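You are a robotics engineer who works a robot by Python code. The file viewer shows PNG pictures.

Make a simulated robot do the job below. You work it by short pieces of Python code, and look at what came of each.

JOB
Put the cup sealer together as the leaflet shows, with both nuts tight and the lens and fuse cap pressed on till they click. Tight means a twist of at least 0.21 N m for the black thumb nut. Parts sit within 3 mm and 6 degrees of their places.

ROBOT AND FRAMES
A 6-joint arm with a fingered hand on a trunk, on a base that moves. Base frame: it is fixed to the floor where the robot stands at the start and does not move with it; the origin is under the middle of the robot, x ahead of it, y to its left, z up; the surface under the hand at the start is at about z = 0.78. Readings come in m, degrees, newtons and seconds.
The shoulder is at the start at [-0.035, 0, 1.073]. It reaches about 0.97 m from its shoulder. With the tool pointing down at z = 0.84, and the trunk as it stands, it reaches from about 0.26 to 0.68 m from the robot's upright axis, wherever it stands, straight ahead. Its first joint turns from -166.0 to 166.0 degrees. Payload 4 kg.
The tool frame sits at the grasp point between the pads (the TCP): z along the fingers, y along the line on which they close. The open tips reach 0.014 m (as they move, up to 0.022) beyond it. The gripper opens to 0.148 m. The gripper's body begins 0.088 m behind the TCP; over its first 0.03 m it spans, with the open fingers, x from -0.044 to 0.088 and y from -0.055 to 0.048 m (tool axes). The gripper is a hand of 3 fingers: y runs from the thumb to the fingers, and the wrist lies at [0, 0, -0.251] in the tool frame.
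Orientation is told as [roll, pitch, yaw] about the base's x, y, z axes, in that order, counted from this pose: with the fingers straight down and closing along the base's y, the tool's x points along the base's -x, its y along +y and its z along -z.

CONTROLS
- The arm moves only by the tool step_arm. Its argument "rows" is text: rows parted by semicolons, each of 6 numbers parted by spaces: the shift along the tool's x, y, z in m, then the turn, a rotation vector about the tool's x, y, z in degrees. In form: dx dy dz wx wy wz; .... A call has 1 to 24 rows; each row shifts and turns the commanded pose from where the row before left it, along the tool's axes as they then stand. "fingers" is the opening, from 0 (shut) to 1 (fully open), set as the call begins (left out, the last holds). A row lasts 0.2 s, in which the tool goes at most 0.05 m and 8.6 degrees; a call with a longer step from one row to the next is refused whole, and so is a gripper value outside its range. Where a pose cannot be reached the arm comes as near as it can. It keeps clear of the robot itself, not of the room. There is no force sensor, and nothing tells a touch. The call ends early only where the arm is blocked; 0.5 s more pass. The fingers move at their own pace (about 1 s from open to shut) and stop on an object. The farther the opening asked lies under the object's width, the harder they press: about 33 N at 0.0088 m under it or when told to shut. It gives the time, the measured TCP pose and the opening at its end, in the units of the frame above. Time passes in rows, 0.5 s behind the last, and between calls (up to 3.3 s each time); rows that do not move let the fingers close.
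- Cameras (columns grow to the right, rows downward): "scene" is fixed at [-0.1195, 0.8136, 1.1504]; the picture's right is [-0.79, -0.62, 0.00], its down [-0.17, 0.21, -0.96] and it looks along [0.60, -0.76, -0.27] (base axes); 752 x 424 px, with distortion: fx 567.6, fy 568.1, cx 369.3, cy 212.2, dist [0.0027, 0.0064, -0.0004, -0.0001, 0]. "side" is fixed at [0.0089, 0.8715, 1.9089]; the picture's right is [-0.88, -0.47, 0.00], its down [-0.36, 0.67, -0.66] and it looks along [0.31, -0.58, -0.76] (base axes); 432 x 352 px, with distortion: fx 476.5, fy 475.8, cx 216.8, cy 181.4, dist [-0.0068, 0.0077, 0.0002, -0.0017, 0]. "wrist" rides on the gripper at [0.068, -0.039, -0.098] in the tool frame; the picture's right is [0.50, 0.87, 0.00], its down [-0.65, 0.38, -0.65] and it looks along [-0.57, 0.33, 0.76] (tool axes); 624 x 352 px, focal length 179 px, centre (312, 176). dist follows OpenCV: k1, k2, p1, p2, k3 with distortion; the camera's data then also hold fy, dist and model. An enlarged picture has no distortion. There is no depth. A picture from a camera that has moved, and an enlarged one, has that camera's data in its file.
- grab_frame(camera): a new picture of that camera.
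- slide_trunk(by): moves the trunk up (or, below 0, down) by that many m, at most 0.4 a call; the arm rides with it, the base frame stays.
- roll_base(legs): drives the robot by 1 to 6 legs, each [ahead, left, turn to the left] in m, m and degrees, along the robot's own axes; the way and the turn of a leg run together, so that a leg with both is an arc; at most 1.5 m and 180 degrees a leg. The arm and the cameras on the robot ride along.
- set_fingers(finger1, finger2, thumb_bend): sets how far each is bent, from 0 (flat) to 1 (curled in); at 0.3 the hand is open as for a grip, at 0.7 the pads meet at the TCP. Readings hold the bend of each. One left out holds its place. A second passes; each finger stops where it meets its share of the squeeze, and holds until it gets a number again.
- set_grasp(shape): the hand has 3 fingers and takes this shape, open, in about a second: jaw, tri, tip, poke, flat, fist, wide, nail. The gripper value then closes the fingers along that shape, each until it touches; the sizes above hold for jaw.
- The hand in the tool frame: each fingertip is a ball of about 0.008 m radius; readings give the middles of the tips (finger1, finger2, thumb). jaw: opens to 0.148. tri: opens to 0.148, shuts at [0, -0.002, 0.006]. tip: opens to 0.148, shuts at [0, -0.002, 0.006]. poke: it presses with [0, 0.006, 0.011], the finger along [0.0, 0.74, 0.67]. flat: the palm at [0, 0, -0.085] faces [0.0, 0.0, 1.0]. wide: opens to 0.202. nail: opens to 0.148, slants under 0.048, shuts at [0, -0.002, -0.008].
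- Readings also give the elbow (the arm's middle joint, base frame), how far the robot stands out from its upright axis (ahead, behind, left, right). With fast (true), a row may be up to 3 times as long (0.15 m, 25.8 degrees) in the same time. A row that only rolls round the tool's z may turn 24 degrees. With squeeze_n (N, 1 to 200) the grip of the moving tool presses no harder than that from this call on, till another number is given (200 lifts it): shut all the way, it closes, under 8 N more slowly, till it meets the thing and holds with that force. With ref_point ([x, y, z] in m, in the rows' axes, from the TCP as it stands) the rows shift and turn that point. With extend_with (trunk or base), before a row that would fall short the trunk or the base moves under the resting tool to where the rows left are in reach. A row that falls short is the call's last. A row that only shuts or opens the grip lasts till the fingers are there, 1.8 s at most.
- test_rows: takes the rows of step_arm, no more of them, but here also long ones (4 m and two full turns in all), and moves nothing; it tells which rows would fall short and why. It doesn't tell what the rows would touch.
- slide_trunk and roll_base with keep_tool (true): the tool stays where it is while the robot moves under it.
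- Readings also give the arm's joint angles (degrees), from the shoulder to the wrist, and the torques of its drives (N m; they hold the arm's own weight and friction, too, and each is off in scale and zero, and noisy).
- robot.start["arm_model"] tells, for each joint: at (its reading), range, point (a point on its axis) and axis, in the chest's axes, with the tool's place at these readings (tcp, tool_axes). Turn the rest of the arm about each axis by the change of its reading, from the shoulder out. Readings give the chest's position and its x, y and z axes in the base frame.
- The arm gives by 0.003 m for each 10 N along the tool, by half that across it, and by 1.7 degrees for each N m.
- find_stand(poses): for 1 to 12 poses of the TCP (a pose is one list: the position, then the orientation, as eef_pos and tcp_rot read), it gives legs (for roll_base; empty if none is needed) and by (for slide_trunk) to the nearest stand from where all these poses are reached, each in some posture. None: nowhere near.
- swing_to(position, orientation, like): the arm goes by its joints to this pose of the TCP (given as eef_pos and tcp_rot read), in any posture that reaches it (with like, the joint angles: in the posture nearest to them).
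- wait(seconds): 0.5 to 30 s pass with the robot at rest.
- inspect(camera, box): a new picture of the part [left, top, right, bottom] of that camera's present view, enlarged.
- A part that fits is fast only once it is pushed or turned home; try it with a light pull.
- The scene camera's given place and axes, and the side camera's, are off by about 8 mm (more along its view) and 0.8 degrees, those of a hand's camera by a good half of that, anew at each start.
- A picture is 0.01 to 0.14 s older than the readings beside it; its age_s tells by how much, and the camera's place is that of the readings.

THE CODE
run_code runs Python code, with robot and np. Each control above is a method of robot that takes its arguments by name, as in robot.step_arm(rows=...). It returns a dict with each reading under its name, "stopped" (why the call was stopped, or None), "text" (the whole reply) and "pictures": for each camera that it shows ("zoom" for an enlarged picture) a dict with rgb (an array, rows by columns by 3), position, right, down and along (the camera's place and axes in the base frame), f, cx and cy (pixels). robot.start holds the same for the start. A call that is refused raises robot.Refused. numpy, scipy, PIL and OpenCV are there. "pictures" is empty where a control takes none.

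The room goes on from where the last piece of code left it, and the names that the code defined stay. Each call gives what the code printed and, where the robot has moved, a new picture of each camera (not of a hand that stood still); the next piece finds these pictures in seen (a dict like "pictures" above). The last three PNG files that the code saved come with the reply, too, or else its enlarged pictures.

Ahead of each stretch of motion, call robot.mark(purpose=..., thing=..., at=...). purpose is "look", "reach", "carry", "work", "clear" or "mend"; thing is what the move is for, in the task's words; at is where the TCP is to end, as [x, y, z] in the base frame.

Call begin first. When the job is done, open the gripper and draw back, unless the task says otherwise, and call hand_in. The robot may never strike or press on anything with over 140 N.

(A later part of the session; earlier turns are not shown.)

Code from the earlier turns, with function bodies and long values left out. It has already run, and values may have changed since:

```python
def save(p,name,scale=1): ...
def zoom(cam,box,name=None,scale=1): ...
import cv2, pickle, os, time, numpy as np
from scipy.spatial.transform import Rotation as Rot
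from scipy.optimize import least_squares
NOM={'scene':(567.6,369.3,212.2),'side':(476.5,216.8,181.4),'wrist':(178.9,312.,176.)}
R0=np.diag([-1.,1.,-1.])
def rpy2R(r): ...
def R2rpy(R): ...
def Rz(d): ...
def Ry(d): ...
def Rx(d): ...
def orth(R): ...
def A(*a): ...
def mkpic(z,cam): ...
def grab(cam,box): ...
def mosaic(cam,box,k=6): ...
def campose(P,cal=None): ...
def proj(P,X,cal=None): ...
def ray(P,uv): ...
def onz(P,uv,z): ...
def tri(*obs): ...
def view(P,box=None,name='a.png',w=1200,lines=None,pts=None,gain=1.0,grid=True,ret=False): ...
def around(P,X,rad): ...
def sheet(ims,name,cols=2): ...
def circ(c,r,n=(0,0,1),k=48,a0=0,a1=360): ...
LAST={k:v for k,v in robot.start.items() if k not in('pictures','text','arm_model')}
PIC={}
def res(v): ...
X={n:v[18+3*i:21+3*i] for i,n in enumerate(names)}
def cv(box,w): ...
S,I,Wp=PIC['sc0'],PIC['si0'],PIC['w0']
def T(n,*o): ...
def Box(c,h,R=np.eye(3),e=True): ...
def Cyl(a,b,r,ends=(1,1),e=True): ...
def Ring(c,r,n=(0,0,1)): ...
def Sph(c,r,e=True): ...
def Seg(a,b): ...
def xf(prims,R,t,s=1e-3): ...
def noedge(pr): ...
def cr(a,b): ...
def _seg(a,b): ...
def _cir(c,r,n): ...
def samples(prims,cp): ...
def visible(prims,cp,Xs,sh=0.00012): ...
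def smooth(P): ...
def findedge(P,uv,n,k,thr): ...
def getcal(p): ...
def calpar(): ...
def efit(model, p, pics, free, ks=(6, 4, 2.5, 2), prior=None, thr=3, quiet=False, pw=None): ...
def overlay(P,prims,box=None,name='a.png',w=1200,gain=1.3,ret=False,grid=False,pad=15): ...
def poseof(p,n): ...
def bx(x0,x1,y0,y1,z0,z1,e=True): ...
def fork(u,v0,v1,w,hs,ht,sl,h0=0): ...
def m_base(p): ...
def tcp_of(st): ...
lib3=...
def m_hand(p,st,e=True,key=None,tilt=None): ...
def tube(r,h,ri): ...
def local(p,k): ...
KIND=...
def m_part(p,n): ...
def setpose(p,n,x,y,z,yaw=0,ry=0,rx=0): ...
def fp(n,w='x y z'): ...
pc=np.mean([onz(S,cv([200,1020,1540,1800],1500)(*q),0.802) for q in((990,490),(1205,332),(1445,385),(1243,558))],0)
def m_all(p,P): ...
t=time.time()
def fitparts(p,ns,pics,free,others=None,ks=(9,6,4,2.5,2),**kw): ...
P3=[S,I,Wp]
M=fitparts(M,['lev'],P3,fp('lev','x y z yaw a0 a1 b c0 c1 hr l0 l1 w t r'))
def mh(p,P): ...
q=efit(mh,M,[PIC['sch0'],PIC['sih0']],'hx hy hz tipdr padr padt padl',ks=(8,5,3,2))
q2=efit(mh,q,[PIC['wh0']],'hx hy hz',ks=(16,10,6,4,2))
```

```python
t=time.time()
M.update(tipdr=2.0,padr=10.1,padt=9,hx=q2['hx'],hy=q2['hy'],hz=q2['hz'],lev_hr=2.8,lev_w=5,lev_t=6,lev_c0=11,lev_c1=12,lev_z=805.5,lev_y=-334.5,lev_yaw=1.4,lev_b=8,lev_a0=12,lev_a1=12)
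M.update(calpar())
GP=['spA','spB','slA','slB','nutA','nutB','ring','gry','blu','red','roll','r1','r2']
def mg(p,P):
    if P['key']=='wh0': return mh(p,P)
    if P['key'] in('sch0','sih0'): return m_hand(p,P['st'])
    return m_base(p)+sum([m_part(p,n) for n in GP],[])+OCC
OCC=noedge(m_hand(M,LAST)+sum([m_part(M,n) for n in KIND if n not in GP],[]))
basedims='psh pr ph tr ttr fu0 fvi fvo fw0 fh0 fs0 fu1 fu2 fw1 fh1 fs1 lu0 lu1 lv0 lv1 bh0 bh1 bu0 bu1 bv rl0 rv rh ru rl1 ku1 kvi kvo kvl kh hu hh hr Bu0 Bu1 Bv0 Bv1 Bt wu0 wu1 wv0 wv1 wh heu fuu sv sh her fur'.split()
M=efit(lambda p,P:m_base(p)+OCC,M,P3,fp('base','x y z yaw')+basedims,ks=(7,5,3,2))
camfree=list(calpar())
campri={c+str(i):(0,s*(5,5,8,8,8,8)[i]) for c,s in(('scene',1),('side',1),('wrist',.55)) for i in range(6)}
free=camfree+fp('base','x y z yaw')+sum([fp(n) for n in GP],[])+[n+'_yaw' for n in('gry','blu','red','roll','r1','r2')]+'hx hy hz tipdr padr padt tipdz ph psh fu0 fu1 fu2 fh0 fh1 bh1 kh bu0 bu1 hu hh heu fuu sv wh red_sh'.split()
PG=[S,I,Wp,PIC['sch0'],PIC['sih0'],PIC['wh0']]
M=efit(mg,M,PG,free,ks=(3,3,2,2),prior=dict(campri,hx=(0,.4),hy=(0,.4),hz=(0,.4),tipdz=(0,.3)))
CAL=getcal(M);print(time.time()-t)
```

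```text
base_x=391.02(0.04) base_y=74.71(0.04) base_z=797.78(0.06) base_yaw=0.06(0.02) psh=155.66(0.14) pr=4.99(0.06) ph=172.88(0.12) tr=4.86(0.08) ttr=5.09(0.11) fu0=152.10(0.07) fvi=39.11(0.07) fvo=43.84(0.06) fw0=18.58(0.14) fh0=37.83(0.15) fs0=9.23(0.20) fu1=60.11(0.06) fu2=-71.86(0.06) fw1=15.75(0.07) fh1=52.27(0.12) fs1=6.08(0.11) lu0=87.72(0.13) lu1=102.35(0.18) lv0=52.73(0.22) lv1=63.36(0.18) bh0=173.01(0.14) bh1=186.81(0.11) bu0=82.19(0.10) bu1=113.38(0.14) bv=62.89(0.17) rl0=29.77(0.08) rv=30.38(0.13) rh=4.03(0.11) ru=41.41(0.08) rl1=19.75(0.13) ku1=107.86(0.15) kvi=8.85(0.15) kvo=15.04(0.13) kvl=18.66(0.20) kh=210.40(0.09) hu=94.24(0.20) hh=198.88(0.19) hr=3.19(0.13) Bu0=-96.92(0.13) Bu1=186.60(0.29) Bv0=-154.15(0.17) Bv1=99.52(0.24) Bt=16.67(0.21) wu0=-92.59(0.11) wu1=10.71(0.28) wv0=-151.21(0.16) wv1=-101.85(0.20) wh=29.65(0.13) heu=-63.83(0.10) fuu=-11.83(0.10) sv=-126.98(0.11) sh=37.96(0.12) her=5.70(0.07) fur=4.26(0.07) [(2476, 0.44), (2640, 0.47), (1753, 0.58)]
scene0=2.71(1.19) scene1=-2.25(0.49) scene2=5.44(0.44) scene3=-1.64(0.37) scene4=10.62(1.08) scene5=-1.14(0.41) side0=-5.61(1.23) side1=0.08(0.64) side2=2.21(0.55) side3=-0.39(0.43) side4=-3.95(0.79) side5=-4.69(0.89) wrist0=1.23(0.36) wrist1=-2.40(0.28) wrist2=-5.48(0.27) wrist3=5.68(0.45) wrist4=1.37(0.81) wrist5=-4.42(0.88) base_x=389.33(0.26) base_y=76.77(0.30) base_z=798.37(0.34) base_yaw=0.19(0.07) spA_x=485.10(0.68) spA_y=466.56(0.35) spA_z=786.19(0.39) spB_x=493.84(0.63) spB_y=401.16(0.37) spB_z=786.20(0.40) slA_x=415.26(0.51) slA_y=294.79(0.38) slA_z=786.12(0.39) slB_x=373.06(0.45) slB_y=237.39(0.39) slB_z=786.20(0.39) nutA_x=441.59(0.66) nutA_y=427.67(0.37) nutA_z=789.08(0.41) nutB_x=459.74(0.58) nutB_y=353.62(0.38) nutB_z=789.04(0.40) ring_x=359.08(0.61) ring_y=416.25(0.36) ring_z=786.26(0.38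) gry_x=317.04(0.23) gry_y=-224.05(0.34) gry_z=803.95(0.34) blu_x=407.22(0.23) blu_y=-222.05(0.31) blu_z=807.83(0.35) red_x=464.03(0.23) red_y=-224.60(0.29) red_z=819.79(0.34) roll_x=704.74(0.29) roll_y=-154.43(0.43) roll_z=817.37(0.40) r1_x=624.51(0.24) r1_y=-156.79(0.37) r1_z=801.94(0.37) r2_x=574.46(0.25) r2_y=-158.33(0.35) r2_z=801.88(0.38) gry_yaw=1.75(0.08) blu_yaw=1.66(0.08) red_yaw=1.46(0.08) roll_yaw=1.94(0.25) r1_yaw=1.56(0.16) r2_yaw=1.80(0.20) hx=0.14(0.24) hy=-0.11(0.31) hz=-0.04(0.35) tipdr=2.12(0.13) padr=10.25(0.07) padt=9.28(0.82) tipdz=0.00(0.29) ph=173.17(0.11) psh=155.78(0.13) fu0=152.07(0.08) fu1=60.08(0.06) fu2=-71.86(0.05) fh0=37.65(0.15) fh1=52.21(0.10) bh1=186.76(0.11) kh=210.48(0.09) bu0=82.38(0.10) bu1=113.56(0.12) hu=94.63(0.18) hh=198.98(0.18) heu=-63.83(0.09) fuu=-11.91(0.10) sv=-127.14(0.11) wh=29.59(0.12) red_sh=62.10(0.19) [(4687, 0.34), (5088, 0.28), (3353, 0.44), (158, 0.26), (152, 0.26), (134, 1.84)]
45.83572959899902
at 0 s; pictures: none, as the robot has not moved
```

```python
M=fitparts(M,['lens','cap'],P3,fp('lens','x y z')+fp('cap','x y z'),ks=(14,9,6,4,2.5,2),quiet=True) if False else M
dA=A(-2.0,2.0,0.7)
for n in('lens','cap','pan','sprA','sprB'):
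    for k,d in zip('xyz',dA): M[n+'_'+k]+=d
for n in('pin','lev'):
    for k,d in zip('xyz',(-1.4,2.8,0)): M[n+'_'+k]+=d
M=fitparts(M,['lens','cap'],P3,fp('lens','x y z')+fp('cap','x y z'),ks=(4,2.5,2))
M=fitparts(M,['pan'],P3,fp('pan','x y yaw a b h'),ks=(4,2.5,2))
M=fitparts(M,['pin'],P3,fp('pin','x y z hl hr r'),ks=(4,2.5,2))
M=fitparts(M,['lev'],P3,fp('lev','x y z yaw a0 a1 b c0 c1 l0 l1 w t r'),ks=(4,2.5,2))
lib4=r'''
AM=robot.start['arm_model']
def fk(q,st):
    # q: 7 joint readings -> tool R,t and joint points in base frame
    Rc=orth(np.array(st['chest axes']).T) if CHT else orth(np.array(st['chest axes']));pc=np.array(st['chest position'])
    R=np.eye(3);t=np.zeros(3);pts=[]
    for i in range(7):
        a=np.array(AM['axis'][i]);p=np.array(AM['point'][i]);pts.append(pc+Rc@(R@p+t))
        if np.linalg.norm(a)<.5: continue
        Ri=Rot.from_rotvec(a/np.linalg.norm(a)*np.radians(q[i]-AM['at'][i])).as_matrix();t=t+R@(p-Ri@p);R=R@Ri
    return Rc@R@orth(np.array(AM['tool_axes']).T),pc+Rc@(R@np.array(AM['tcp'])+t),pts
def ik(R,t,q0=None,st=None):
    st=st or LAST;q0=np.array(st['joint angles'] if q0 is None else q0,float)
    def f(q):
        Rq,tq,_=fk(q,st);return np.r_[(tq-t)*1e3,Rot.from_matrix(Rq@R.T).as_rotvec()*200,(q-q0)*1e-3]
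    r=least_squares(f,q0);return r.x,np.abs(r.fun[:6]).max()
def ori(yaw,lean=0,az=180):
    # yaw about the vertical, then the top of the hand leaned by 'lean' degrees toward azimuth az
    return Rot.from_rotvec(np.radians(lean)*A(-np.sin(np.radians(az)),np.cos(np.radians(az)),0)).as_matrix()@Rz(yaw)@R0
def upd(r):
    global LAST
    LAST={k:v for k,v in r.items() if k not in('pictures','text')};LOG.append((LAST,CMD['t'].copy(),CMD['R'].copy()))
    return r
def rep():
    R,t=tcp_of(LAST)
    print('t=%.1f'%LAST['time_s'],'tcp',t*1e3,'err',((t-CMD['t'])*1e3).round(2),np.degrees(Rot.from_matrix(R@CMD['R'].T).as_rotvec()).round(2),'gap',LAST['finger_gap'],'bend',LAST['bend'],'stopped',LAST['stopped'])
    print('  tips',(np.array(LAST['fingertips'])*1e3).round(1).tolist(),'q',LAST['joint angles'],'tau',LAST['joint torques'],'trunk',LAST['trunk travel left (down, up)'])
def path(wps,v=.22,w=40,blend=.03,acc=.45,vend=None,start=None):
    # wps: list of (t,R[,speed]); returns poses 0.2 s apart along a corner-blended path
    t0,Rs=start or (CMD['t'],CMD['R']);P=[np.array(t0,float)];Q=[Rs];V=[]
    for x in wps: P.append(np.array(x[0],float));Q.append(Q[-1] if x[1] is None else x[1]);V.append(x[2] if len(x)>2 else v)
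    rv=[Rot.from_matrix(Q[i+1]@Q[i].T).as_rotvec() for i in range(len(V))]
    L=[max(np.linalg.norm(P[i+1]-P[i]),np.degrees(np.linalg.norm(rv[i]))*v/w,1e-6) for i in range(len(V))];S_=np.r_[0,np.cumsum(L)]
    bl=[0]+[min(blend[i] if np.ndim(blend) else blend,L[i]/2,L[i+1]/2) for i in range(len(V)-1)]+[0]
    def fr(s,i):
        a,b,ra,rb=S_[i],S_[i+1],bl[i],bl[i+1]
        if s<=a-ra: return 0.
        if s>=b+rb: return 1.
        if s<a+ra: return (s-a+ra)**2/(4*ra)/L[i]
        if s>b-rb: return 1-(b+rb-s)**2/(4*rb)/L[i]
        return (s-a)/L[i]
    def at(s):
        t=P[0].copy();R=Q[0]
        for i in range(len(V)):
            f=fr(s,i);t+=f*(P[i+1]-P[i]);R=Rot.from_rotvec(rv[i]*f).as_matrix()@R
        return t,R
    s=np.linspace(0,S_[-1],1500);ds=s[1];vm=np.array(V)[np.clip(np.searchsorted(S_,s)-1,0,len(V)-1)].astype(float);vm[0]=min(vm[0],.02);vm[-1]=min(vm[-1],.02)
    for i in range(1,len(s)): vm[i]=min(vm[i],np.sqrt(vm[i-1]**2+2*acc*ds))
    for i in range(len(s)-2,-1,-1): vm[i]=min(vm[i],np.sqrt(vm[i+1]**2+2*acc*ds))
    tt=np.r_[0,np.cumsum(ds/((vm[1:]+vm[:-1])/2))];n=max(1,int(np.ceil(tt[-1]/.2)))
    return [at(np.interp(tt[-1]*k/n,tt,s)) for k in range(1,n+1)]
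def rows_of(poses,start=None):
    t,R=start or (CMD['t'],CMD['R']);out=[]
    for t1,R1 in poses:
        out.append(' '.join('%.6f'%x for x in R.T@(t1-t))+' '+' '.join('%.4f'%x for x in np.degrees(Rot.from_matrix(R.T@R1).as_rotvec())));t,R=t1,R1
    return '; '.join(out)
def run(poses,quiet=False,**kw):
    n=-(-len(poses)//24);m=-(-len(poses)//n)
    for i in range(n):
        ps=poses[i*m:(i+1)*m];r=robot.step_arm(rows=rows_of(ps),**kw);kw.pop('fingers',None)
        CMD['t'],CMD['R']=ps[-1][0].copy(),ps[-1][1].copy();upd(r)
        if r['stopped']:
            rep();print(r['text']);raise RuntimeError('stopped')
    if not quiet: rep()
    return r
def go(wps,v=.22,w=40,blend=.03,acc=.45,**kw): return run(path(wps,v,w,blend,acc),**kw)
def test(poses):
    k=max(1,-(-len(poses)//24));ps=poses[::-1][::k][::-1];print(robot.test_rows(rows=rows_of(ps))['text'])
def hand_sph(rs):
    S_=[]
    for az,r in zip((30,150,270),rs):
        d=A(np.cos(np.radians(az)),np.sin(np.radians(az)),0);k0=d*35+[0,0,-85];k1=d*np.interp(r,*KNU)+[0,0,-40];k2=d*(r+2-np.interp(r,[8,30,82],[-4,0,4]))+[0,0,-12];k3=d*(r+2)+[0,0,6]
        for a,b,n,rad,nm in((k0,k1,6,11.5,'prox'),(k1,k2,5,10.5,'mid'),(k2,k3,4,10,'pad')):
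            for f in np.linspace(0,1,n): S_.append((a+(b-a)*f,rad,nm+str(az)))
    for z,rr in((-95,37),(-110,35),(-125,28),(-140,22),(-160,21),(-178,21),(-198,33)):
        for a in np.radians(np.arange(0,360,20)): S_.append((A(rr*np.cos(a),rr*np.sin(a),z),11,'palm%d'%z))
    for rr in(0,12,25):
        for a in np.radians(np.arange(0,360,30)): S_.append((A(rr*np.cos(a),rr*np.sin(a),-96),11,'palmface'))
    S_+=[(A(0,-43,-97),12,'palmT'),(A(75.4,-43.3,-108),18,'cam'),(A(55,-32,-110),7,'rod'),(A(46,-27,-110),7,'rod'),(A(75,-43,-133),5,'cable'),(A(55,-32,-133),5,'cable'),(A(0,0,-251),60,'wrist')]
    return np.array([s[0] for s in S_])*1e-3,np.array([s[1] for s in S_])*1e-3,[s[2] for s in S_]
KNU=([8,82],[40,68])
def sdf(q,Xs):
    if q['t']=='box':
        d=np.abs((Xs-q['c'])@q['R'])-q['h']
    elif q['t']=='cyl':
        n=q['b']-q['a'];L=np.linalg.norm(n);n=n/L;o=Xs-(q['a']+q['b'])/2;h=o@n;d=np.c_[np.linalg.norm(o-h[:,None]*n,axis=1)-q['r'],np.abs(h)-L/2]
    else: return np.full(len(Xs),9.)
    return np.linalg.norm(np.maximum(d,0),axis=1)+np.minimum(d.max(1),0)
def obstacles(skip=()):
    O=[('base%d'%i,q) for i,q in enumerate(m_base(M))]+[(n,q) for n in KIND if n not in skip for q in m_part(M,n)]
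    O+=[('table',Box([.52,.05,.7],[.3,.5,.086])),('leaflet',Box([.705,.26,.912],[.012,.22,.152],Ry(29.5)))]+EXTRA
    return [(n,q) for n,q in O if q['t'] in('box','cyl')]
EXTRA=[]
def surf(prims):
    Xs=[]
    for q in prims:
        if q['t'] in('box','cyl'):
            q=dict(q,e=True)
            for cp in(A(5,1,3),A(-1,5,3),A(1,2,-5)): Xs.append(samples([q],cp)[0][::2])
    return np.concatenate(Xs)
def clear(poses,rs,held=None,skip=(),thr=12,start=None):
    # held=(name,R_tp,t_tp)
    C,rad,nm=hand_sph(rs if np.ndim(rs) else [rs]*3);O=obstacles(tuple(skip)+((held[0],) if held else ()))
    if held:
        H=surf(xf(local(M,KIND[held[0]]),held[1],held[2]));C=np.r_[C,H];rad=np.r_[rad,np.zeros(len(H))];nm=nm+['HELD']*len(H)
    ps=[start or (CMD['t'],CMD['R'])]+list(poses);best={}
    for i in range(len(poses)):
        for f in(.5,1):
            t=ps[i][0]*(1-f)+ps[i+1][0]*f;R=orth(ps[i][1]*(1-f)+ps[i+1][1]*f);Xs=t+C@R.T
            for n,q in O:
                d=(sdf(q,Xs)-rad)*1e3
                for grp in([slice(0,len(nm)-len(H)),slice(len(nm)-len(H),None)] if held else [slice(None)]):
                    j=d[grp].argmin()+(grp.start or 0);key=(n,nm[j]=='HELD')
                    if d[j]<thr and(key not in best or d[j]<best[key][0]): best[key]=(round(d[j],1),nm[j],i+f)
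    print('rows',len(poses),'near:',['%s/%s %.1f @%.1f'%(k[0],b[1],b[0],b[2]) for k,b in sorted(best.items(),key=lambda x:x[1][0])][:12])
def mark(purpose,thing,at): robot.mark(purpose=purpose,thing=thing,at=[round(float(x),4) for x in at])
def bpt(u,v,h):
    R,t=poseof(M,'base');return t+R@A(u,v,h)*1e-3
def snap(key,cam,Xc,rad):
    P0=grabinfo(cam);b=around(P0,np.asarray(Xc),rad);P=mosaic(cam,b);P['key']=key;PIC[key]=P;return P
def grabinfo(cam):
    f,cx,cy=NOM[cam]
    if cam=='wrist':
        R,t=tcp_of(LAST);return dict(cam=cam,p=t+R@WC[0],R=R@WC[1],f=f,cx=cx,cy=cy)
    z=robot.start['pictures'][cam];return dict(cam=cam,p=np.array(z['position']),R=orth(np.c_[z['right'],z['down'],z['along']]),f=f,cx=cx,cy=cy)
def stash():
    pickle.dump(dict(M=M,CAL=CAL,CMD=CMD,LAST=LAST,LOG=LOG),open('state.pkl','wb'))
'''
open('lib4.py','w').write(lib4); exec(lib4)
Rt,tt=tcp_of(LAST);WC=(Rt.T@(Wp['p']-tt),Rt.T@Wp['R']);print(WC)
CMD=dict(t=tt.copy(),R=Rt.copy());LOG=[]
for CHT in(0,1): print(CHT,fk(LAST['joint angles'],LAST)[:2])
CHT=0
for nm,t,R in(('roll',A(.724,-.154,.822),ori(-90,0)),('roll15',A(.722,-.154,.828),ori(-90,15)),('lev',A(.63,-.334,.81),ori(0,0)),('spA',A(.485,.467,.835),ori(0,0)),('place',A(.56,.077,.842),ori(-90,10,0)),('gry',A(.31,-.224,.805),ori(-90))):
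    print(nm,ik(R,t));print(robot.test_rows(rows=rows_of([(t,R)]))['text'])
```

```text
lens_x=471.85(0.26) lens_y=285.37(0.25) lens_z=786.16(0.23) cap_x=461.59(0.27) cap_y=237.39(0.28) cap_z=786.04(0.24) [(171, 0.34), (180, 0.23), (0, 0)]
pan_x=355.07(0.14) pan_y=309.10(0.17) pan_yaw=11.97(0.27) pan_a=28.76(0.12) pan_b=39.50(0.15) pan_h=17.68(0.12) [(84, 0.39), (78, 0.21), (47, 0.23)]
pin_x=578.21(0.23) pin_y=-271.20(0.20) pin_z=799.92(0.29) pin_hl=12.81(0.29) pin_hr=7.82(0.13) pin_r=1.47(0.17) [(47, 0.55), (101, 0.58), (108, 0.37)]
lev_x=741.91(0.59) lev_y=-333.65(0.53) lev_z=804.49(0.23) lev_yaw=0.21(0.17) lev_a0=11.58(0.58) lev_a1=14.09(0.63) lev_b=7.68(0.36) lev_c0=11.28(0.51) lev_c1=12.03(0.40) lev_l0=136.31(0.73) lev_l1=189.64(0.62) lev_w=7.35(0.44) lev_t=6.08(0.28) lev_r=10.67(0.14) [(157, 0.53), (267, 0.43), (31, 0.75)]
(array([ 0.0688, -0.0398, -0.0979]), array([[ 0.5002, -0.6547, -0.5667],
       [ 0.8659,  0.3776,  0.328 ],
       [-0.0008, -0.6548,  0.7558]]))
0 (array([[-0.9429,  0.0003,  0.3331],
       [ 0.0003,  1.    ,  0.    ],
       [-0.3331,  0.0001, -0.9429]]), array([ 0.3908, -0.1391,  1.2385]))
1 (array([[-1.    ,  0.0003,  0.0008],
       [ 0.0003,  1.    ,  0.    ],
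       [-0.0008,  0.    , -1.    ]]), array([ 0.4181, -0.1391,  1.0781]))
roll (array([ 11.5926,  94.6851,  -0.    ,  12.0889,  -1.9771,  75.7343, -11.1772]), np.float64(23.980989738697073))
would fall short: row 1 (row 1: the arm is stretched; short by 0.067 m and 15.0 degrees; no clear posture reaches the last pose from here; it does with the base 0.2 m ahead and 0.0 to the left; it does with the tool turned by [0.0, -30.0, 0.0] degrees about the base axes; with extend_with the robot looks for a place from which the rows are in reach)
fingertips at the last pose, as now bent (base frame): [[0.765, -0.082, 0.816], [0.765, -0.224, 0.816], [0.642, -0.153, 0.816]]
roll15 (array([ 12.6818,  83.4782,  -0.    ,  35.5793,   1.4103,  55.7856, -13.4195]), np.float64(8.604780217308115e-05))
every row is in reach
fingertips at the last pose, as now bent (base frame): [[0.763, -0.082, 0.833], [0.763, -0.224, 0.833], [0.645, -0.153, 0.801]]
lev (array([  27.0718,   94.6699,   -0.    ,   12.0885,   -4.4626,   79.1302, -116.1083]), np.float64(8.723811383498267))
would fall short: row 1 (row 1: the arm is stretched; short by 0.027 m and 0.0 degrees; no clear posture reaches the last pose from here; it does with the base 0.1 m ahead and 0.0 to the left; it does with the tool turned by [0.0, -30.0, 0.0] degrees about the base axes; with extend_with the robot looks for a place from which the rows are in reach)
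fingertips at the last pose, as now bent (base frame): [[0.559, -0.292, 0.804], [0.701, -0.292, 0.804], [0.63, -0.415, 0.804]]
spA (array([-42.3815,  76.9021,   0.    ,  41.9276,   7.0213,  68.519 , -50.6097]), np.float64(6.0430635493744734e-05))
every row is in reach
fingertips at the last pose, as now bent (base frame): [[0.414, 0.509, 0.829], [0.556, 0.509, 0.829], [0.485, 0.386, 0.829]]
place (array([-7.0569, 67.1787, -0.    , 66.7796,  2.6135, 65.6329,  5.571 ]), np.float64(3.6510107157237423e-05))
every row is in reach
fingertips at the last pose, as now bent (base frame): [[0.599, 0.149, 0.829], [0.599, 0.007, 0.829], [0.478, 0.078, 0.851]]
gry (array([ 33.6303,  44.0704,  -0.    , 122.9196, -14.5829,  21.754 , -19.6616]), np.float64(9.57702132933899e-05))
every row is in reach
fingertips at the last pose, as now bent (base frame): [[0.351, -0.152, 0.799], [0.351, -0.294, 0.799], [0.228, -0.223, 0.799]]
at 0 s; pictures: scene, wrist, side
```

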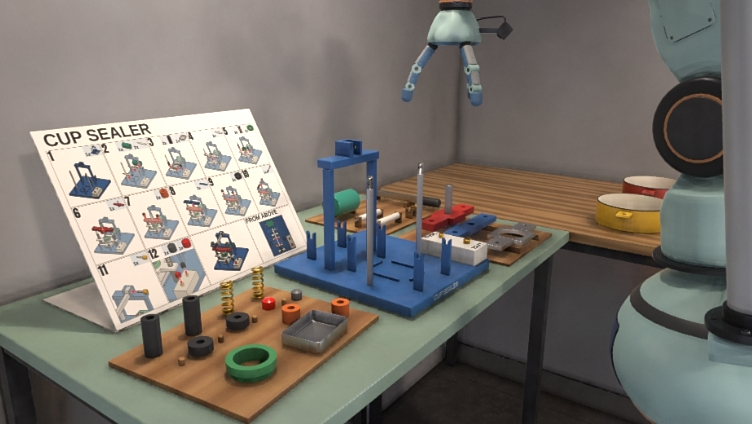

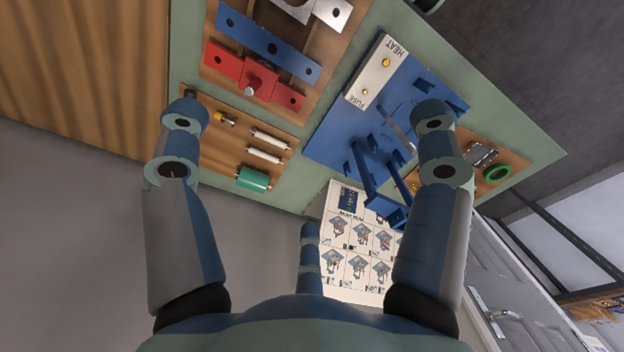

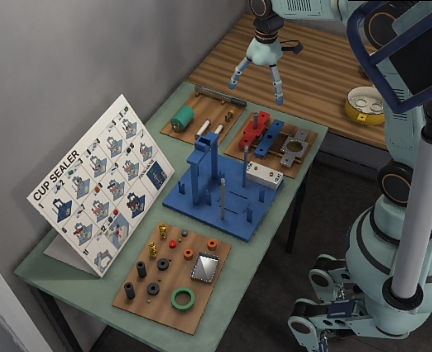

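```python
CHT=1
def ppos(n): return poseof(M,n)[1]
Rg=ori(-90+1.9,15,181.9); tg=ppos('roll')-Rg@A(0,-.020,0.0)
pre=tg-Rg@A(0,0,.06)
ps=path([(pre-Rg@A(0,0,.07),Rg),(pre,Rg)],blend=.05)
clear(ps+path([(tg,Rg)],start=ps[-1]),62);print(ik(Rg,tg),tg)
mark('reach','film roll',tg)
run(ps,fingers=0.72,squeeze_n=15)
```

```text
rows 19 near: ['table/pad270 4.2 @19.0', 'roll/mid270 6.7 @19.0']
(array([ 12.7323,  65.0792,  -0.    ,  33.647 ,   6.8552,  57.399 , -17.1487]), np.float64(9.38961940028265e-05)) [ 0.724  -0.1538  0.8225]
t=3.5 tcp [ 710.4 -152.9  880.6] err [1.87 1.41 0.09] [ 0.11 -0.2  -0.  ] gap 0.105 bend [0.41, 0.41, 0.42] stopped None
  tips [[53.3, 30.0, 6.3], [-52.9, 30.5, 6.0], [-0.1, -61.0, 6.0]] q [13.3, 56.2, 0.0, 42.2, 7.2, 57.7, -17.8] tau [3.17, -27.61, 0.26, -5.87, 0.27, -0.24, -0.11] trunk [-0.225, 0.092]
at 4 s; pictures: scene, wrist, side
```

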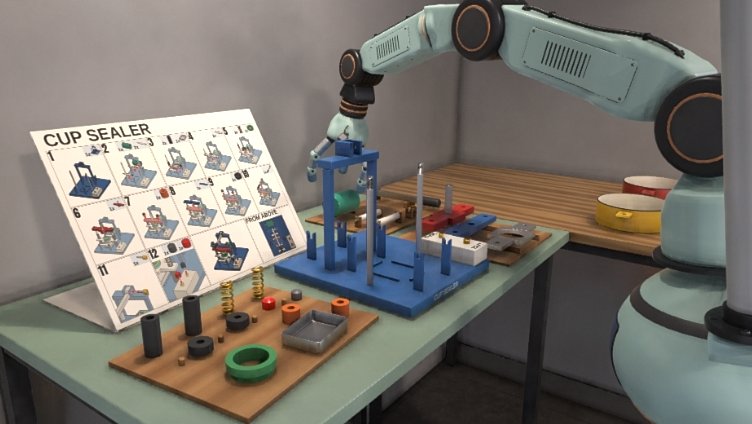

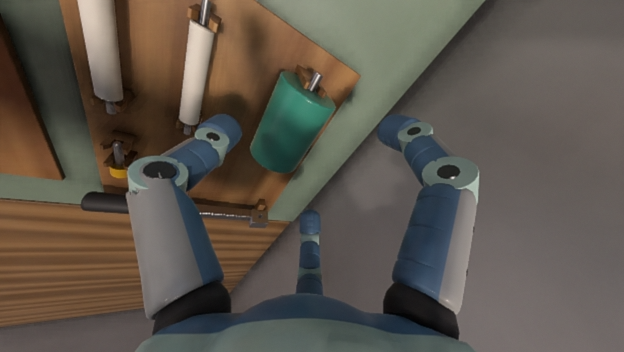

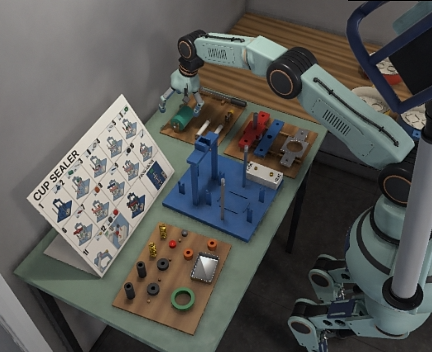

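```python
PIC['w1']=mosaic('wrist',[60,0,440,245]);PIC['w1']['key']='w1'
snap('sc1','scene',LAST['eef_pos']+A(0,0,.03),.1);snap('si1','side',LAST['eef_pos']+A(0,0,.02),.11)
print(PIC['w1']['p'],tcp_of(LAST)[1]+tcp_of(LAST)[0]@WC[0], fk(LAST['joint angles'],LAST)[1],LAST['robot x, y, heading'],LAST['chest position'],LAST['chest axes'])
P=PIC['w1'];overlay(P,m_all(M,P),[0,0,2280,1470],'a.png',1600)
P=PIC['sc1'];a=overlay(P,m_all(M,P),None,w=900,ret=True);P=PIC['si1'];b=overlay(P,m_all(M,P),None,w=900,ret=True);sheet([a,b],'b.png')
```

```text
[ 0.6428 -0.0891  0.9648] [ 0.6441 -0.0864  0.9648] [ 0.7101 -0.155   0.8813] [0.0013, -0.0032, 0.1] [-0.0645, -0.0011, 1.0785] [[0.9857, 0.0, -0.1686], [0.0, 1.0, 0.0], [0.1686, 0.0, 0.9857]]
at 4 s; pictures: a.png, b.png
```

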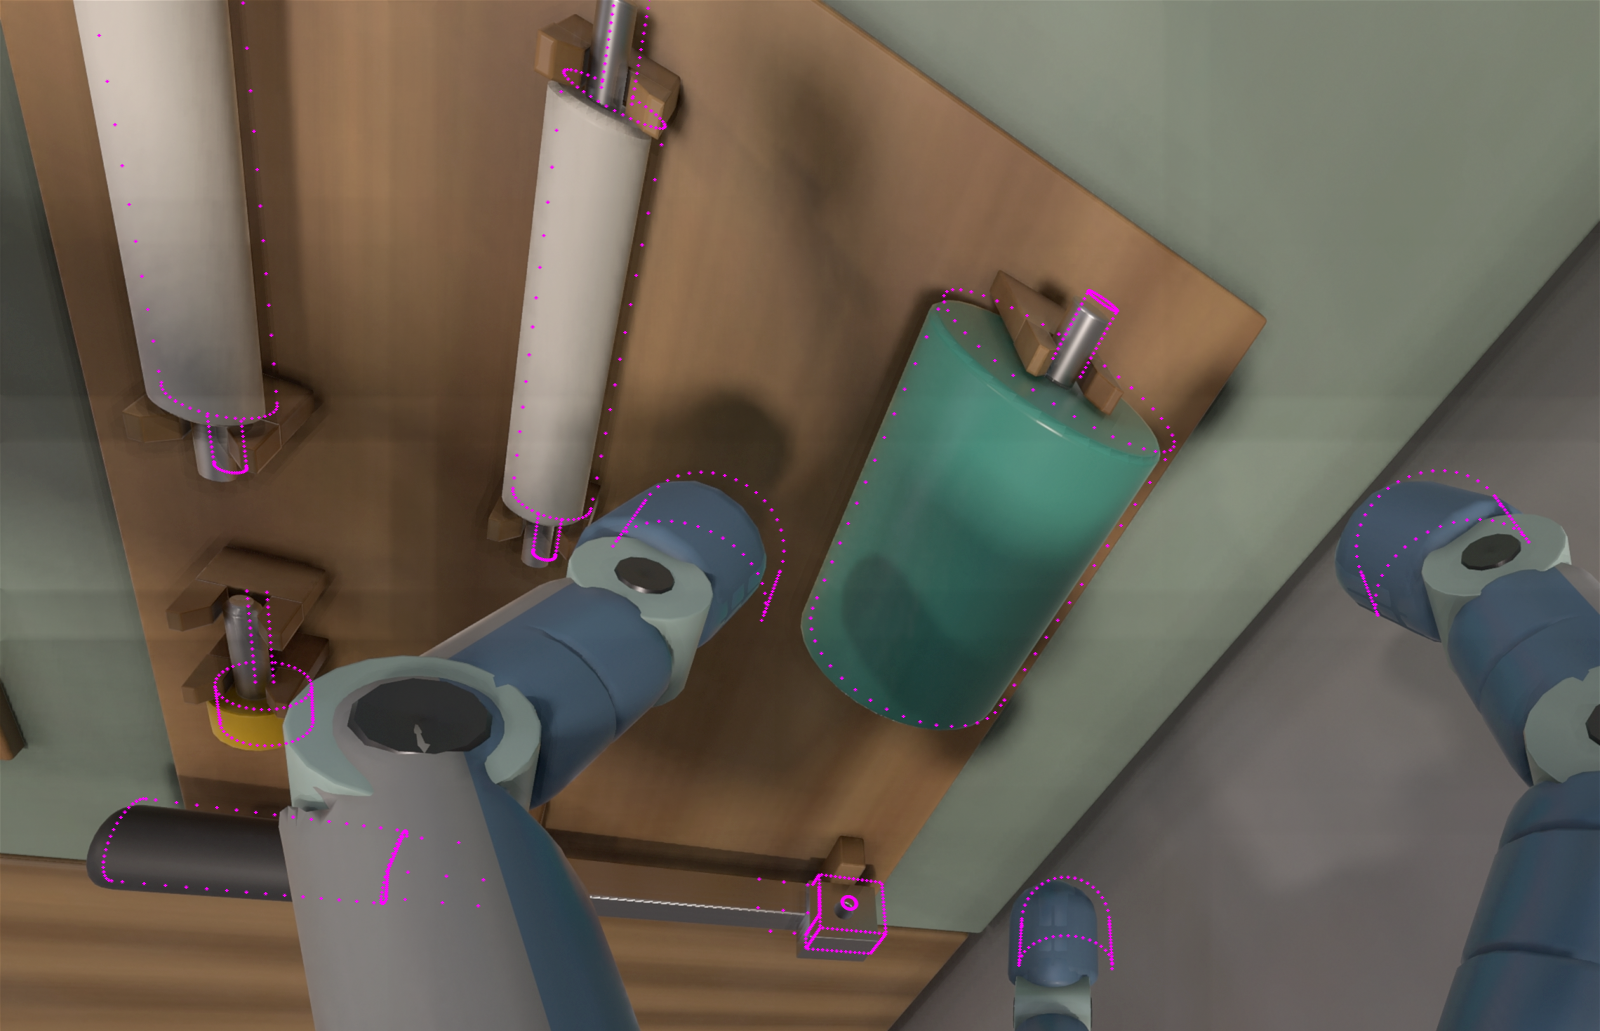

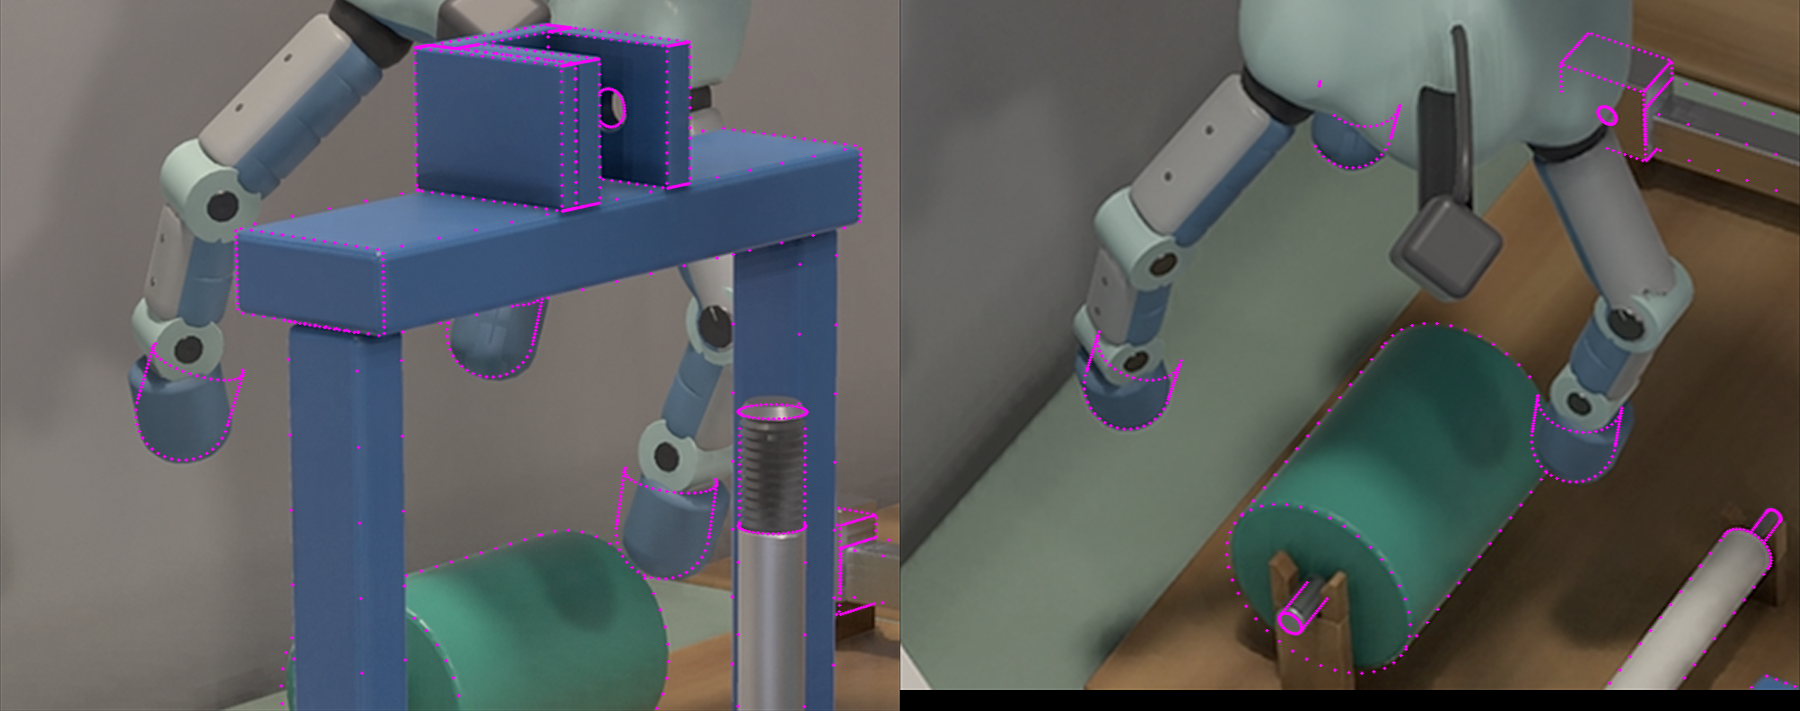

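```python
r=robot.inspect(camera='wrist',box=[200,50,304,108]);print(r.keys());print(r['text']);print(r['pictures']['zoom']['position'])
r=robot.grab_frame(camera='wrist');print(r['text']);print(r['pictures']['wrist']['position'],seen['wrist']['position'])
print(LAST['tcp_rot'],R2rpy(PIC['w1']['R']@WC[1].T),R2rpy(CMD['R']),CMD['t'])
```

```text
dict_keys(['stopped', 'text', '6.00 times; it has an f, cx and cy of its own', 'pictures'])
6.00 times; it has an f, cx and cy of its own
[ 0.6428 -0.0891  0.9648]
taken
[ 0.6428 -0.0891  0.9648] [ 0.6428 -0.0891  0.9648]
[15.2, 0.1, -88.1] [ 14.9576   0.1698 -88.0875] [ 15.    0.  -88.1] [ 0.7085 -0.1543  0.8805]
at 4 s; pictures: 136_zoom.png
```

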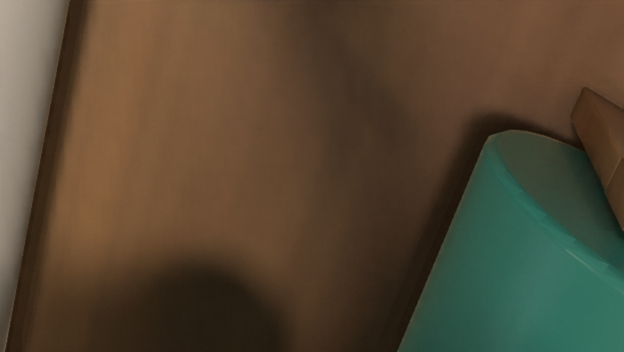

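```python
lib5=r'''
NOMC=A(.0684,-.0395,-.098); WR=np.array([[0.5,-0.6547,-0.5669],[0.866,0.378,0.3273],[0,-0.6547,0.7559]]);WR=orth(WR);WC=(NOMC,WR)
def newstop(k,w=None,st=None):
    st=st or LAST; w=w or mkpic(robot.grab_frame(camera='wrist')['pictures']['wrist'],'wrist')
    Rc=w['R']@WR.T;tc=w['p']-Rc@NOMC;Re,te=tcp_of(st)
    STOP[k]=dict(st=st,R=orth(Rc+Re),t=(tc+te)/2,Rc=Rc,tc=tc,Re=Re,te=te,Rcmd=CMD['R'].copy(),tcmd=CMD['t'].copy())
    for i in range(6): M['d%d@%s'%(i,k)]=0.
    global CUR; CUR=k
    return k
def dfree(k): return ['d%d@%s'%(i,k) for i in range(6)]
def dpri(k,s=.7,a=2.): return {n:(0,s if i<3 else a) for i,n in enumerate(dfree(k))}
def tool(k,p=None):
    p=p or M;d=np.array([p[n] for n in dfree(k)])*1e-3;s=STOP[k]
    return Rot.from_rotvec(d[3:]).as_matrix()@s['R'],s['t']+d[:3]
def getcal(p): return p
def campose(P,p=None):
    p=p or M;c=np.array([p[P['cam']+str(i)] for i in range(6)])*1e-3;p0,R=P['p'],P['R']
    if P['cam']=='wrist' and 'stop' in P:
        Rt,tt=tool(P['stop'],p);p0=tt+Rt@NOMC;R=Rt@WR
    return p0+R@c[:3],R@Rot.from_rotvec(c[3:]).as_matrix()
def snap(cam,Xc=None,rad=None,box=None,key=None):
    if box is None: box=around(dict(grabinfo(cam),stop=CUR),np.asarray(Xc,float),rad)
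    P=mosaic(cam,box);P['stop']=CUR;P['key']=CUR;PIC[key or cam[:2]+CUR]=P
    if cam=='wrist': P['ks']=1.5
    return P
def finger_pts(r):
    return np.interp(r,FG[:,0],FG[:,1]),np.interp(r,FG[:,0],FG[:,2]),np.interp(r,FG[:,0],FG[:,3]),np.interp(r,FG[:,0],FG[:,4])
def m_hand(p,k,e=True):
    if isinstance(k,dict): k=[n for n,s in STOP.items() if s['st']['time_s']==k['time_s']][0]
    R,t=tool(k,p);L=[]
    for i,(az,tip) in enumerate(zip((30,150,270),STOP[k]['st']['fingertips'])):
        c=np.array(tip)*1e3;d=A(np.cos(np.radians(az)),np.sin(np.radians(az)),0);rr=c@d;r2,z2,r3,z3=finger_pts(rr)
        k1=d*r2+[0,0,z2];k2=d*r3+[0,0,z3];ax=d*rr+[0,0,6]-k2;ax/=np.linalg.norm(ax);nr=d*ax[2]-A(0,0,ax@d)
        c=c+nr*p['tipdr']+ax*p['tipdz']
        L+=[Cyl(c,c-ax*11,p['padr'],(0,0),e),Sph(c,p['padr'],e),Cyl(c-ax*11,c-ax*14,p['padr']+.5,e=False),Cyl(k1,k2,9.5,e=False),Sph(k2,12,False),Cyl(k1,d*35+[0,0,-85],11,e=False),Sph(k1,13.5,False)]
    L+=[Cyl([0,0,-85],[0,0,-147],46,e=False),Cyl([0,0,-147],[0,0,-300],35,e=False)]
    return xf(L,R,t)
def m_all(p,P,skip=()): return m_base(p)+sum([m_part(p,n) for n in KIND if n not in skip],[])+m_hand(p,P['stop'])
def stoprep(k):
    s=STOP[k];R,t=tool(k);f=lambda Rr,tr:(((t-tr)*1e3).round(2),np.degrees(Rot.from_matrix(R@Rr.T).as_rotvec()).round(2))
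    print(k,'true-cmd',*f(s['Rcmd'],s['tcmd']),'| -eef',*f(s['Re'],s['te']),'| -cam',*f(s['Rc'],s['tc']))
'''
open('lib5.py','w').write(lib5); exec(lib5)
STOP={}
cmd1=dict(CMD); st0=Wp['st']
CMD=dict(zip(('R','t'),tcp_of(st0)));newstop('0',Wp,st0);CMD=cmd1;newstop('1',PIC['w1'])
for k in PIC: PIC[k]['stop']=PIC[k]['key']=k[-1]
s=STOP['0'];d=np.r_[s['tc']-s['t'],Rot.from_matrix(s['Rc']@s['R'].T).as_rotvec()]*1e3
for i in range(6): M['d%d@0'%i]=d[i]
def joint(P,uv,az,side):
    Rt,tt=tool(P['stop']);p,d=ray(P,uv);p=Rt.T@(p-tt);d=Rt.T@d;n=A(-np.sin(np.radians(az)),np.cos(np.radians(az)),0);u=A(n[1],-n[0],0)
    x=p+d*(side*.0100-p@n)/(d@n);return (round(x@u*1e3,1),round(x[2]*1e3,1))
s=2070/1600
print([joint(PIC['wh0'],A(*q)*s,30,-1) for q in((1435,401),(1387,179))],[joint(PIC['wh0'],A(*q)*s,270,1) for q in((175,391),(221,175))])
s=2280/1600
print([joint(PIC['w1'],A(*q)*s,30,-1) for q in((1490,552),)],[joint(PIC['w1'],A(*q)*s,270,1) for q in((420,715),(645,575))])
```

```text
[(np.float64(65.7), np.float64(-47.5)), (np.float64(76.6), np.float64(-16.8))] [(np.float64(65.8), np.float64(-47.0)), (np.float64(77.1), np.float64(-17.7))]
[(np.float64(67.5), np.float64(-15.8))] [(np.float64(68.9), np.float64(-49.2)), (np.float64(62.7), np.float64(-18.0))]
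at 4 s; pictures: none, as the robot has not moved
```

```python
FG=np.array([[8,50,-38,25,-11],[30,62,-44,43,-14],[61,69,-49,66,-17],[82,66,-47,77,-17.3],[110,72,-54,95,-28]],float)
for k in('w1','wh0'): PIC[k]['ks']=2
M.update(r_ar=2.5,pin_r=2.5)
P=PIC['w1']
M=efit(lambda p,P:sum([m_part(p,n) for n in('roll','r1','r2')],[])+noedge(m_hand(p,'1')),M,[P],dfree('1'),ks=(14,8,5,3),prior=dpri('1',2,3))
def mg(p,P):
    k=P['stop']
    if P is PIC['wh0'] or P is PIC['sch0'] or P is PIC['sih0']: return m_hand(p,k)
    if k=='1':
        if P['cam']=='wrist': return sum([m_part(p,n) for n in('roll','r1','r2')],[])+m_hand(p,k)
        return m_hand(p,k)+OCB
    return m_base(p)+sum([m_part(p,n) for n in GP],[])+noedge(m_hand(M,'0'))+OCC
OCC=noedge(sum([m_part(M,n) for n in KIND if n not in GP],[]));OCB=noedge(m_base(M))
free=camfree+fp('base','x y z yaw')+sum([fp(n) for n in GP],[])+[n+'_yaw' for n in('gry','blu','red','roll','r1','r2')]+'tipdr padr tipdz r_l r_r r_al r_ar roll_l roll_r roll_al roll_ar'.split()+dfree('0')+dfree('1')
PG=[S,I,Wp,PIC['sch0'],PIC['sih0'],PIC['wh0'],PIC['w1'],PIC['sc1'],PIC['si1']]
M=efit(mg,M,PG,free,ks=(5,3,2,2),prior=dict(campri,tipdz=(0,.5),**dpri('0'),**dpri('1')))
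stoprep('0');stoprep('1')
P=PIC['w1'];overlay(P,m_all(M,P),[0,0,2280,1470],'a.png',1600)
```

```text
d0@1=0.52(0.21) d1@1=1.52(0.20) d2@1=-0.44(0.31) d3@1=-0.77(2.39) d4@1=0.02(2.39) d5@1=1.73(1.01) [(348, 1.23)]
scene0=3.28(1.54) scene1=-2.39(0.64) scene2=5.17(0.52) scene3=-1.44(0.33) scene4=10.49(1.26) scene5=-1.21(0.42) side0=-5.11(1.55) side1=0.04(0.75) side2=1.93(0.60) side3=-0.27(0.40) side4=-3.96(0.89) side5=-4.76(1.02) wrist0=1.24(0.23) wrist1=-2.80(0.29) wrist2=-5.89(0.26) wrist3=4.73(1.48) wrist4=2.41(1.29) wrist5=-2.81(1.13) base_x=388.89(0.53) base_y=76.57(0.51) base_z=798.74(0.53) base_yaw=0.21(0.08) spA_x=484.66(0.91) spA_y=466.36(0.51) spA_z=786.47(0.58) spB_x=493.38(0.84) spB_y=400.96(0.51) spB_z=786.50(0.57) slA_x=414.80(0.73) slA_y=294.59(0.55) slA_z=786.45(0.57) slB_x=372.61(0.67) slB_y=237.18(0.58) slB_z=786.53(0.57) nutA_x=441.13(0.87) nutA_y=427.46(0.53) nutA_z=789.37(0.58) nutB_x=459.29(0.79) nutB_y=353.41(0.54) nutB_z=789.35(0.58) ring_x=358.60(0.83) ring_y=416.06(0.55) ring_z=786.58(0.56) gry_x=316.61(0.50) gry_y=-224.21(0.57) gry_z=804.39(0.54) blu_x=406.75(0.50) blu_y=-222.06(0.51) blu_z=808.34(0.54) red_x=463.54(0.50) red_y=-224.70(0.49) red_z=820.26(0.53) roll_x=704.17(0.50) roll_y=-154.65(0.53) roll_z=817.99(0.56) r1_x=624.10(0.48) r1_y=-157.07(0.49) r1_z=802.33(0.54) r2_x=574.09(0.49) r2_y=-158.45(0.49) r2_z=802.37(0.54) gry_yaw=1.76(0.09) blu_yaw=1.65(0.09) red_yaw=1.46(0.09) roll_yaw=1.65(0.18) r1_yaw=1.61(0.12) r2_yaw=1.60(0.14) tipdr=2.43(0.08) padr=10.25(0.06) tipdz=-0.19(0.29) r_l=37.13(0.09) r_r=7.01(0.05) r_al=51.76(0.11) r_ar=2.51(0.05) roll_l=37.84(0.16) roll_r=25.94(0.11) roll_al=51.50(0.17) roll_ar=3.93(0.12) d0@0=-0.06(0.47) d1@0=-0.20(0.50) d2@0=0.01(0.48) d3@0=-1.46(1.45) d4@0=0.36(1.38) d5@0=0.66(1.28) d0@1=-0.00(0.48) d1@1=0.25(0.52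) d2@1=-0.02(0.48) d3@1=0.56(1.63) d4@1=0.12(1.59) d5@1=-0.65(1.42) [(4707, 0.33), (5121, 0.27), (3252, 0.4), (116, 0.33), (93, 0.3), (82, 1.73), (458, 0.71), (118, 0.61), (77, 0.71)]
0 true-cmd [-0.28 -0.31 -0.04] [-0.06  0.03  0.04] | -eef [-0.28 -0.31 -0.04] [-0.06  0.03  0.04] | -cam [ 0.15 -0.1   0.05] [-0.11  0.01  0.03]
1 true-cmd [ 0.96  0.57 -0.15] [ 0.17 -0.09 -0.02] | -eef [-0.92 -0.83 -0.25] [ 0.07  0.11 -0.02] | -cam [0.91 1.33 0.2 ] [-0.   -0.09 -0.05]
at 4 s; pictures: a.png
```

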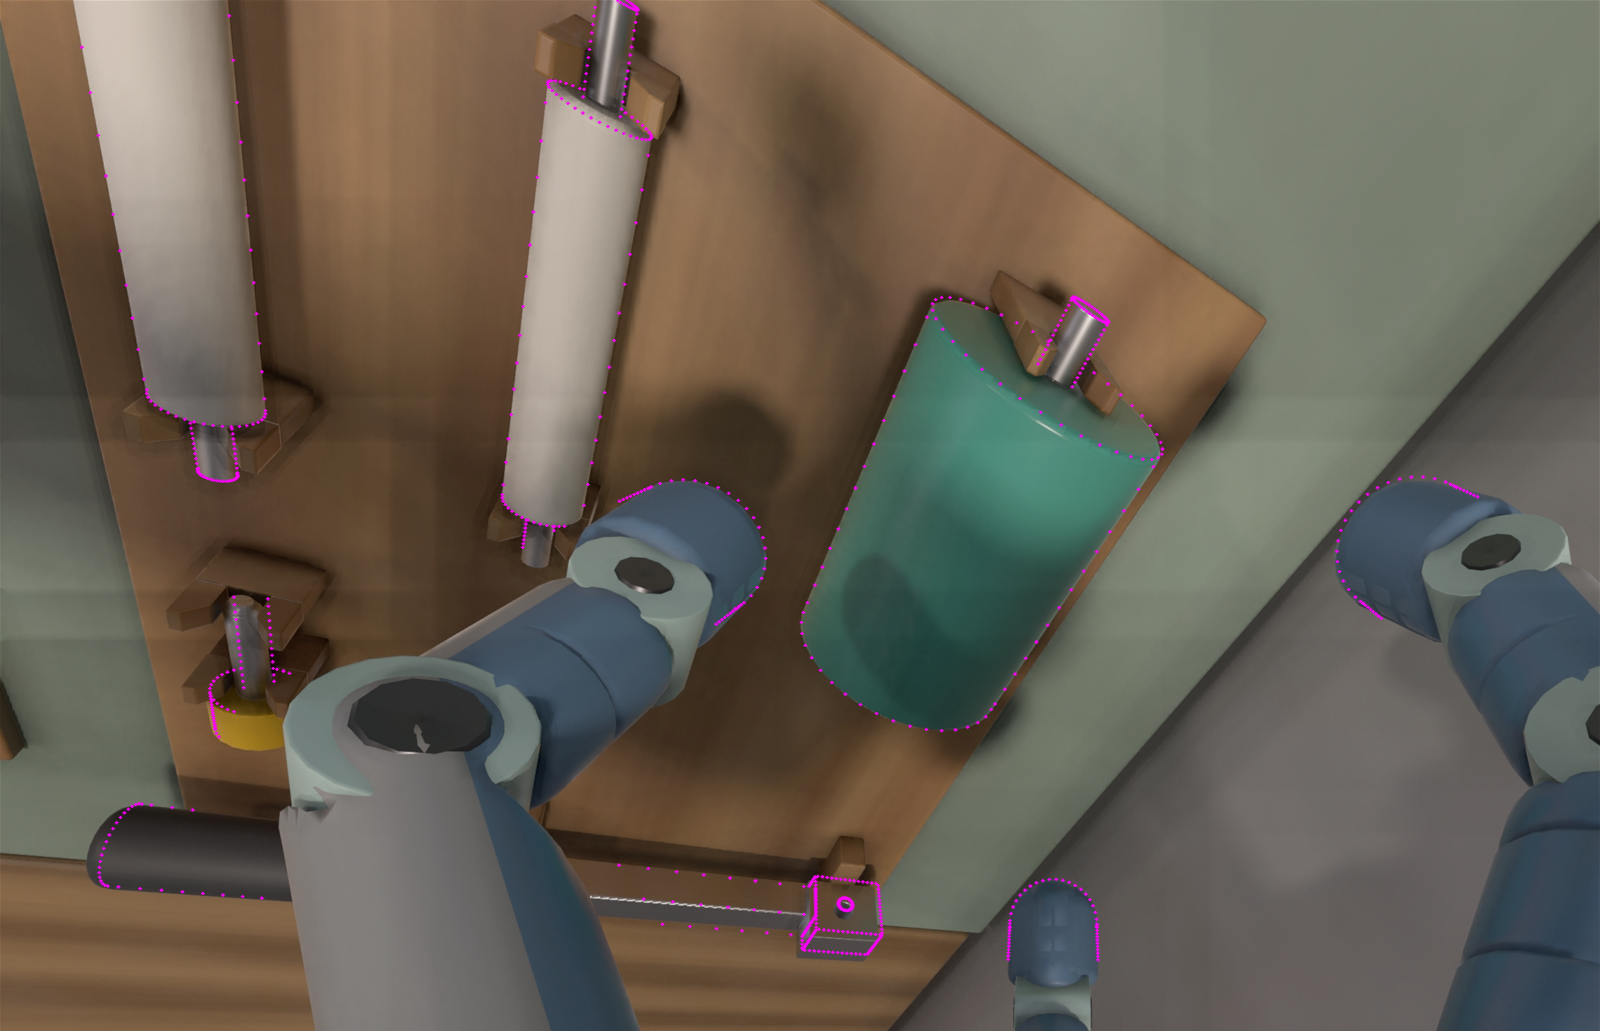

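```python
lib6=r'''
def hand_sph(rs):
    S_=[]
    for az,r in zip((30,150,270),rs):
        d=A(np.cos(np.radians(az)),np.sin(np.radians(az)),0);r2,z2,r3,z3=finger_pts(r);k0=d*35+[0,0,-85];k1=d*r2+[0,0,z2];k2=d*r3+[0,0,z3];k3=d*r+[0,0,6]
        ax=(k3-k2)/np.linalg.norm(k3-k2);k3=k3+2.3*(d*ax[2]-A(0,0,ax@d))
        for a,b,n,rad,nm in((k0,k1,6,11,'prox'),(k1,k2,5,10,'mid'),(k2,k3,5,10.2,'pad'),(k1,k1,1,13,'knuckle')):
            for f in np.linspace(0,1,n): S_.append((a+(b-a)*f,rad,nm+str(az)))
    for z,rr in((-95,37),(-110,35),(-125,28),(-140,22),(-160,21),(-178,21),(-198,33)):
        for a in np.radians(np.arange(0,360,20)): S_.append((A(rr*np.cos(a),rr*np.sin(a),z),11,'palm%d'%z))
    for rr in(0,12,25):
        for a in np.radians(np.arange(0,360,30)): S_.append((A(rr*np.cos(a),rr*np.sin(a),-96),11,'palmface'))
    S_+=[(A(0,-43,-97),12,'palmT'),(A(75.4,-43.3,-108),18,'cam'),(A(55,-32,-110),7,'rod'),(A(46,-27,-110),7,'rod'),(A(75,-43,-133),5,'cable'),(A(55,-32,-133),5,'cable'),(A(0,0,-251),60,'wrist')]
    return np.array([s[0] for s in S_])*1e-3,np.array([s[1] for s in S_])*1e-3,[s[2] for s in S_]
def fing(**kw):
    upd(robot.set_fingers(**kw));rep()
def r2b(r): return float(np.interp(r,[8,61.2,82],[.7,.413,.3]))
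def r2f(r): return float((r-8)/74)
def radii(): return [round(float(np.hypot(t[0],t[1])*1e3),1) for t in LAST['fingertips']]
def grip(f=0,n=1,**kw): return run([(CMD['t'].copy(),CMD['R'].copy())]*n,fingers=f,**kw)
def setRt(p,n,R,t):
    e=Rot.from_matrix(R).as_euler('ZYX',degrees=True);setpose(p,n,*(t*1e3),*e)
def attach(n,k=None):
    R,t=tool(k) if k else (CMD['R'],CMD['t']+BIAS);Rp,tp=poseof(M,n);HELD[:]=[n,R.T@Rp,R.T@(tp-t)]
def carry(k):
    R,t=tool(k);setRt(M,HELD[0],R@HELD[1],t+R@HELD[2])
HELD=[]
'''
open('lib6.py','w').write(lib6); exec(lib6)
BIAS=A(.0007,.0004,-.0001)
Rg=ori(-90+1.65,15,181.65); tg=ppos('roll')-Rg@A(0,-.020,0.003)-BIAS
ps=path([(tg,Rg,.12)]);clear(ps,61)
run(ps)
fing(finger1=.66,finger2=.66,thumb_bend=.52);print(radii())
```

```text
rows 4 near: ['table/pad270 7.3 @4.0', 'roll/pad270 7.7 @3.5']
t=4.7 tcp [ 721.5 -154.4  827. ] err [-0.5   0.12  0.83] [ 0.11 -0.2   0.25] gap 0.105 bend [0.41, 0.41, 0.42] stopped None
  tips [[53.3, 30.0, 6.3], [-52.9, 30.5, 6.0], [-0.1, -61.0, 6.0]] q [13.0, 64.0, 0.0, 35.2, 7.2, 57.0, -17.6] tau [2.58, -28.45, 0.34, -5.92, 0.27, -0.27, -0.02] trunk [-0.225, 0.092]
t=6.0 tcp [ 721.9 -154.2  827.2] err [-0.1   0.32  1.03] [ 0.11 -0.3   0.35] gap 0.06 bend [0.49, 0.5, 0.52] stopped None
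  tips [[40.1, 24.4, 9.2], [-36.7, 22.9, 9.2], [0.4, -39.5, 5.0]] q [13.0, 63.9, 0.0, 35.4, 7.2, 56.8, -17.7] tau [3.31, -28.22, 0.39, -6.62, 0.22, -0.01, -0.04] trunk [-0.225, 0.092]
[46.9, 43.3, 39.5]
at 6 s; pictures: scene, wrist, side
```

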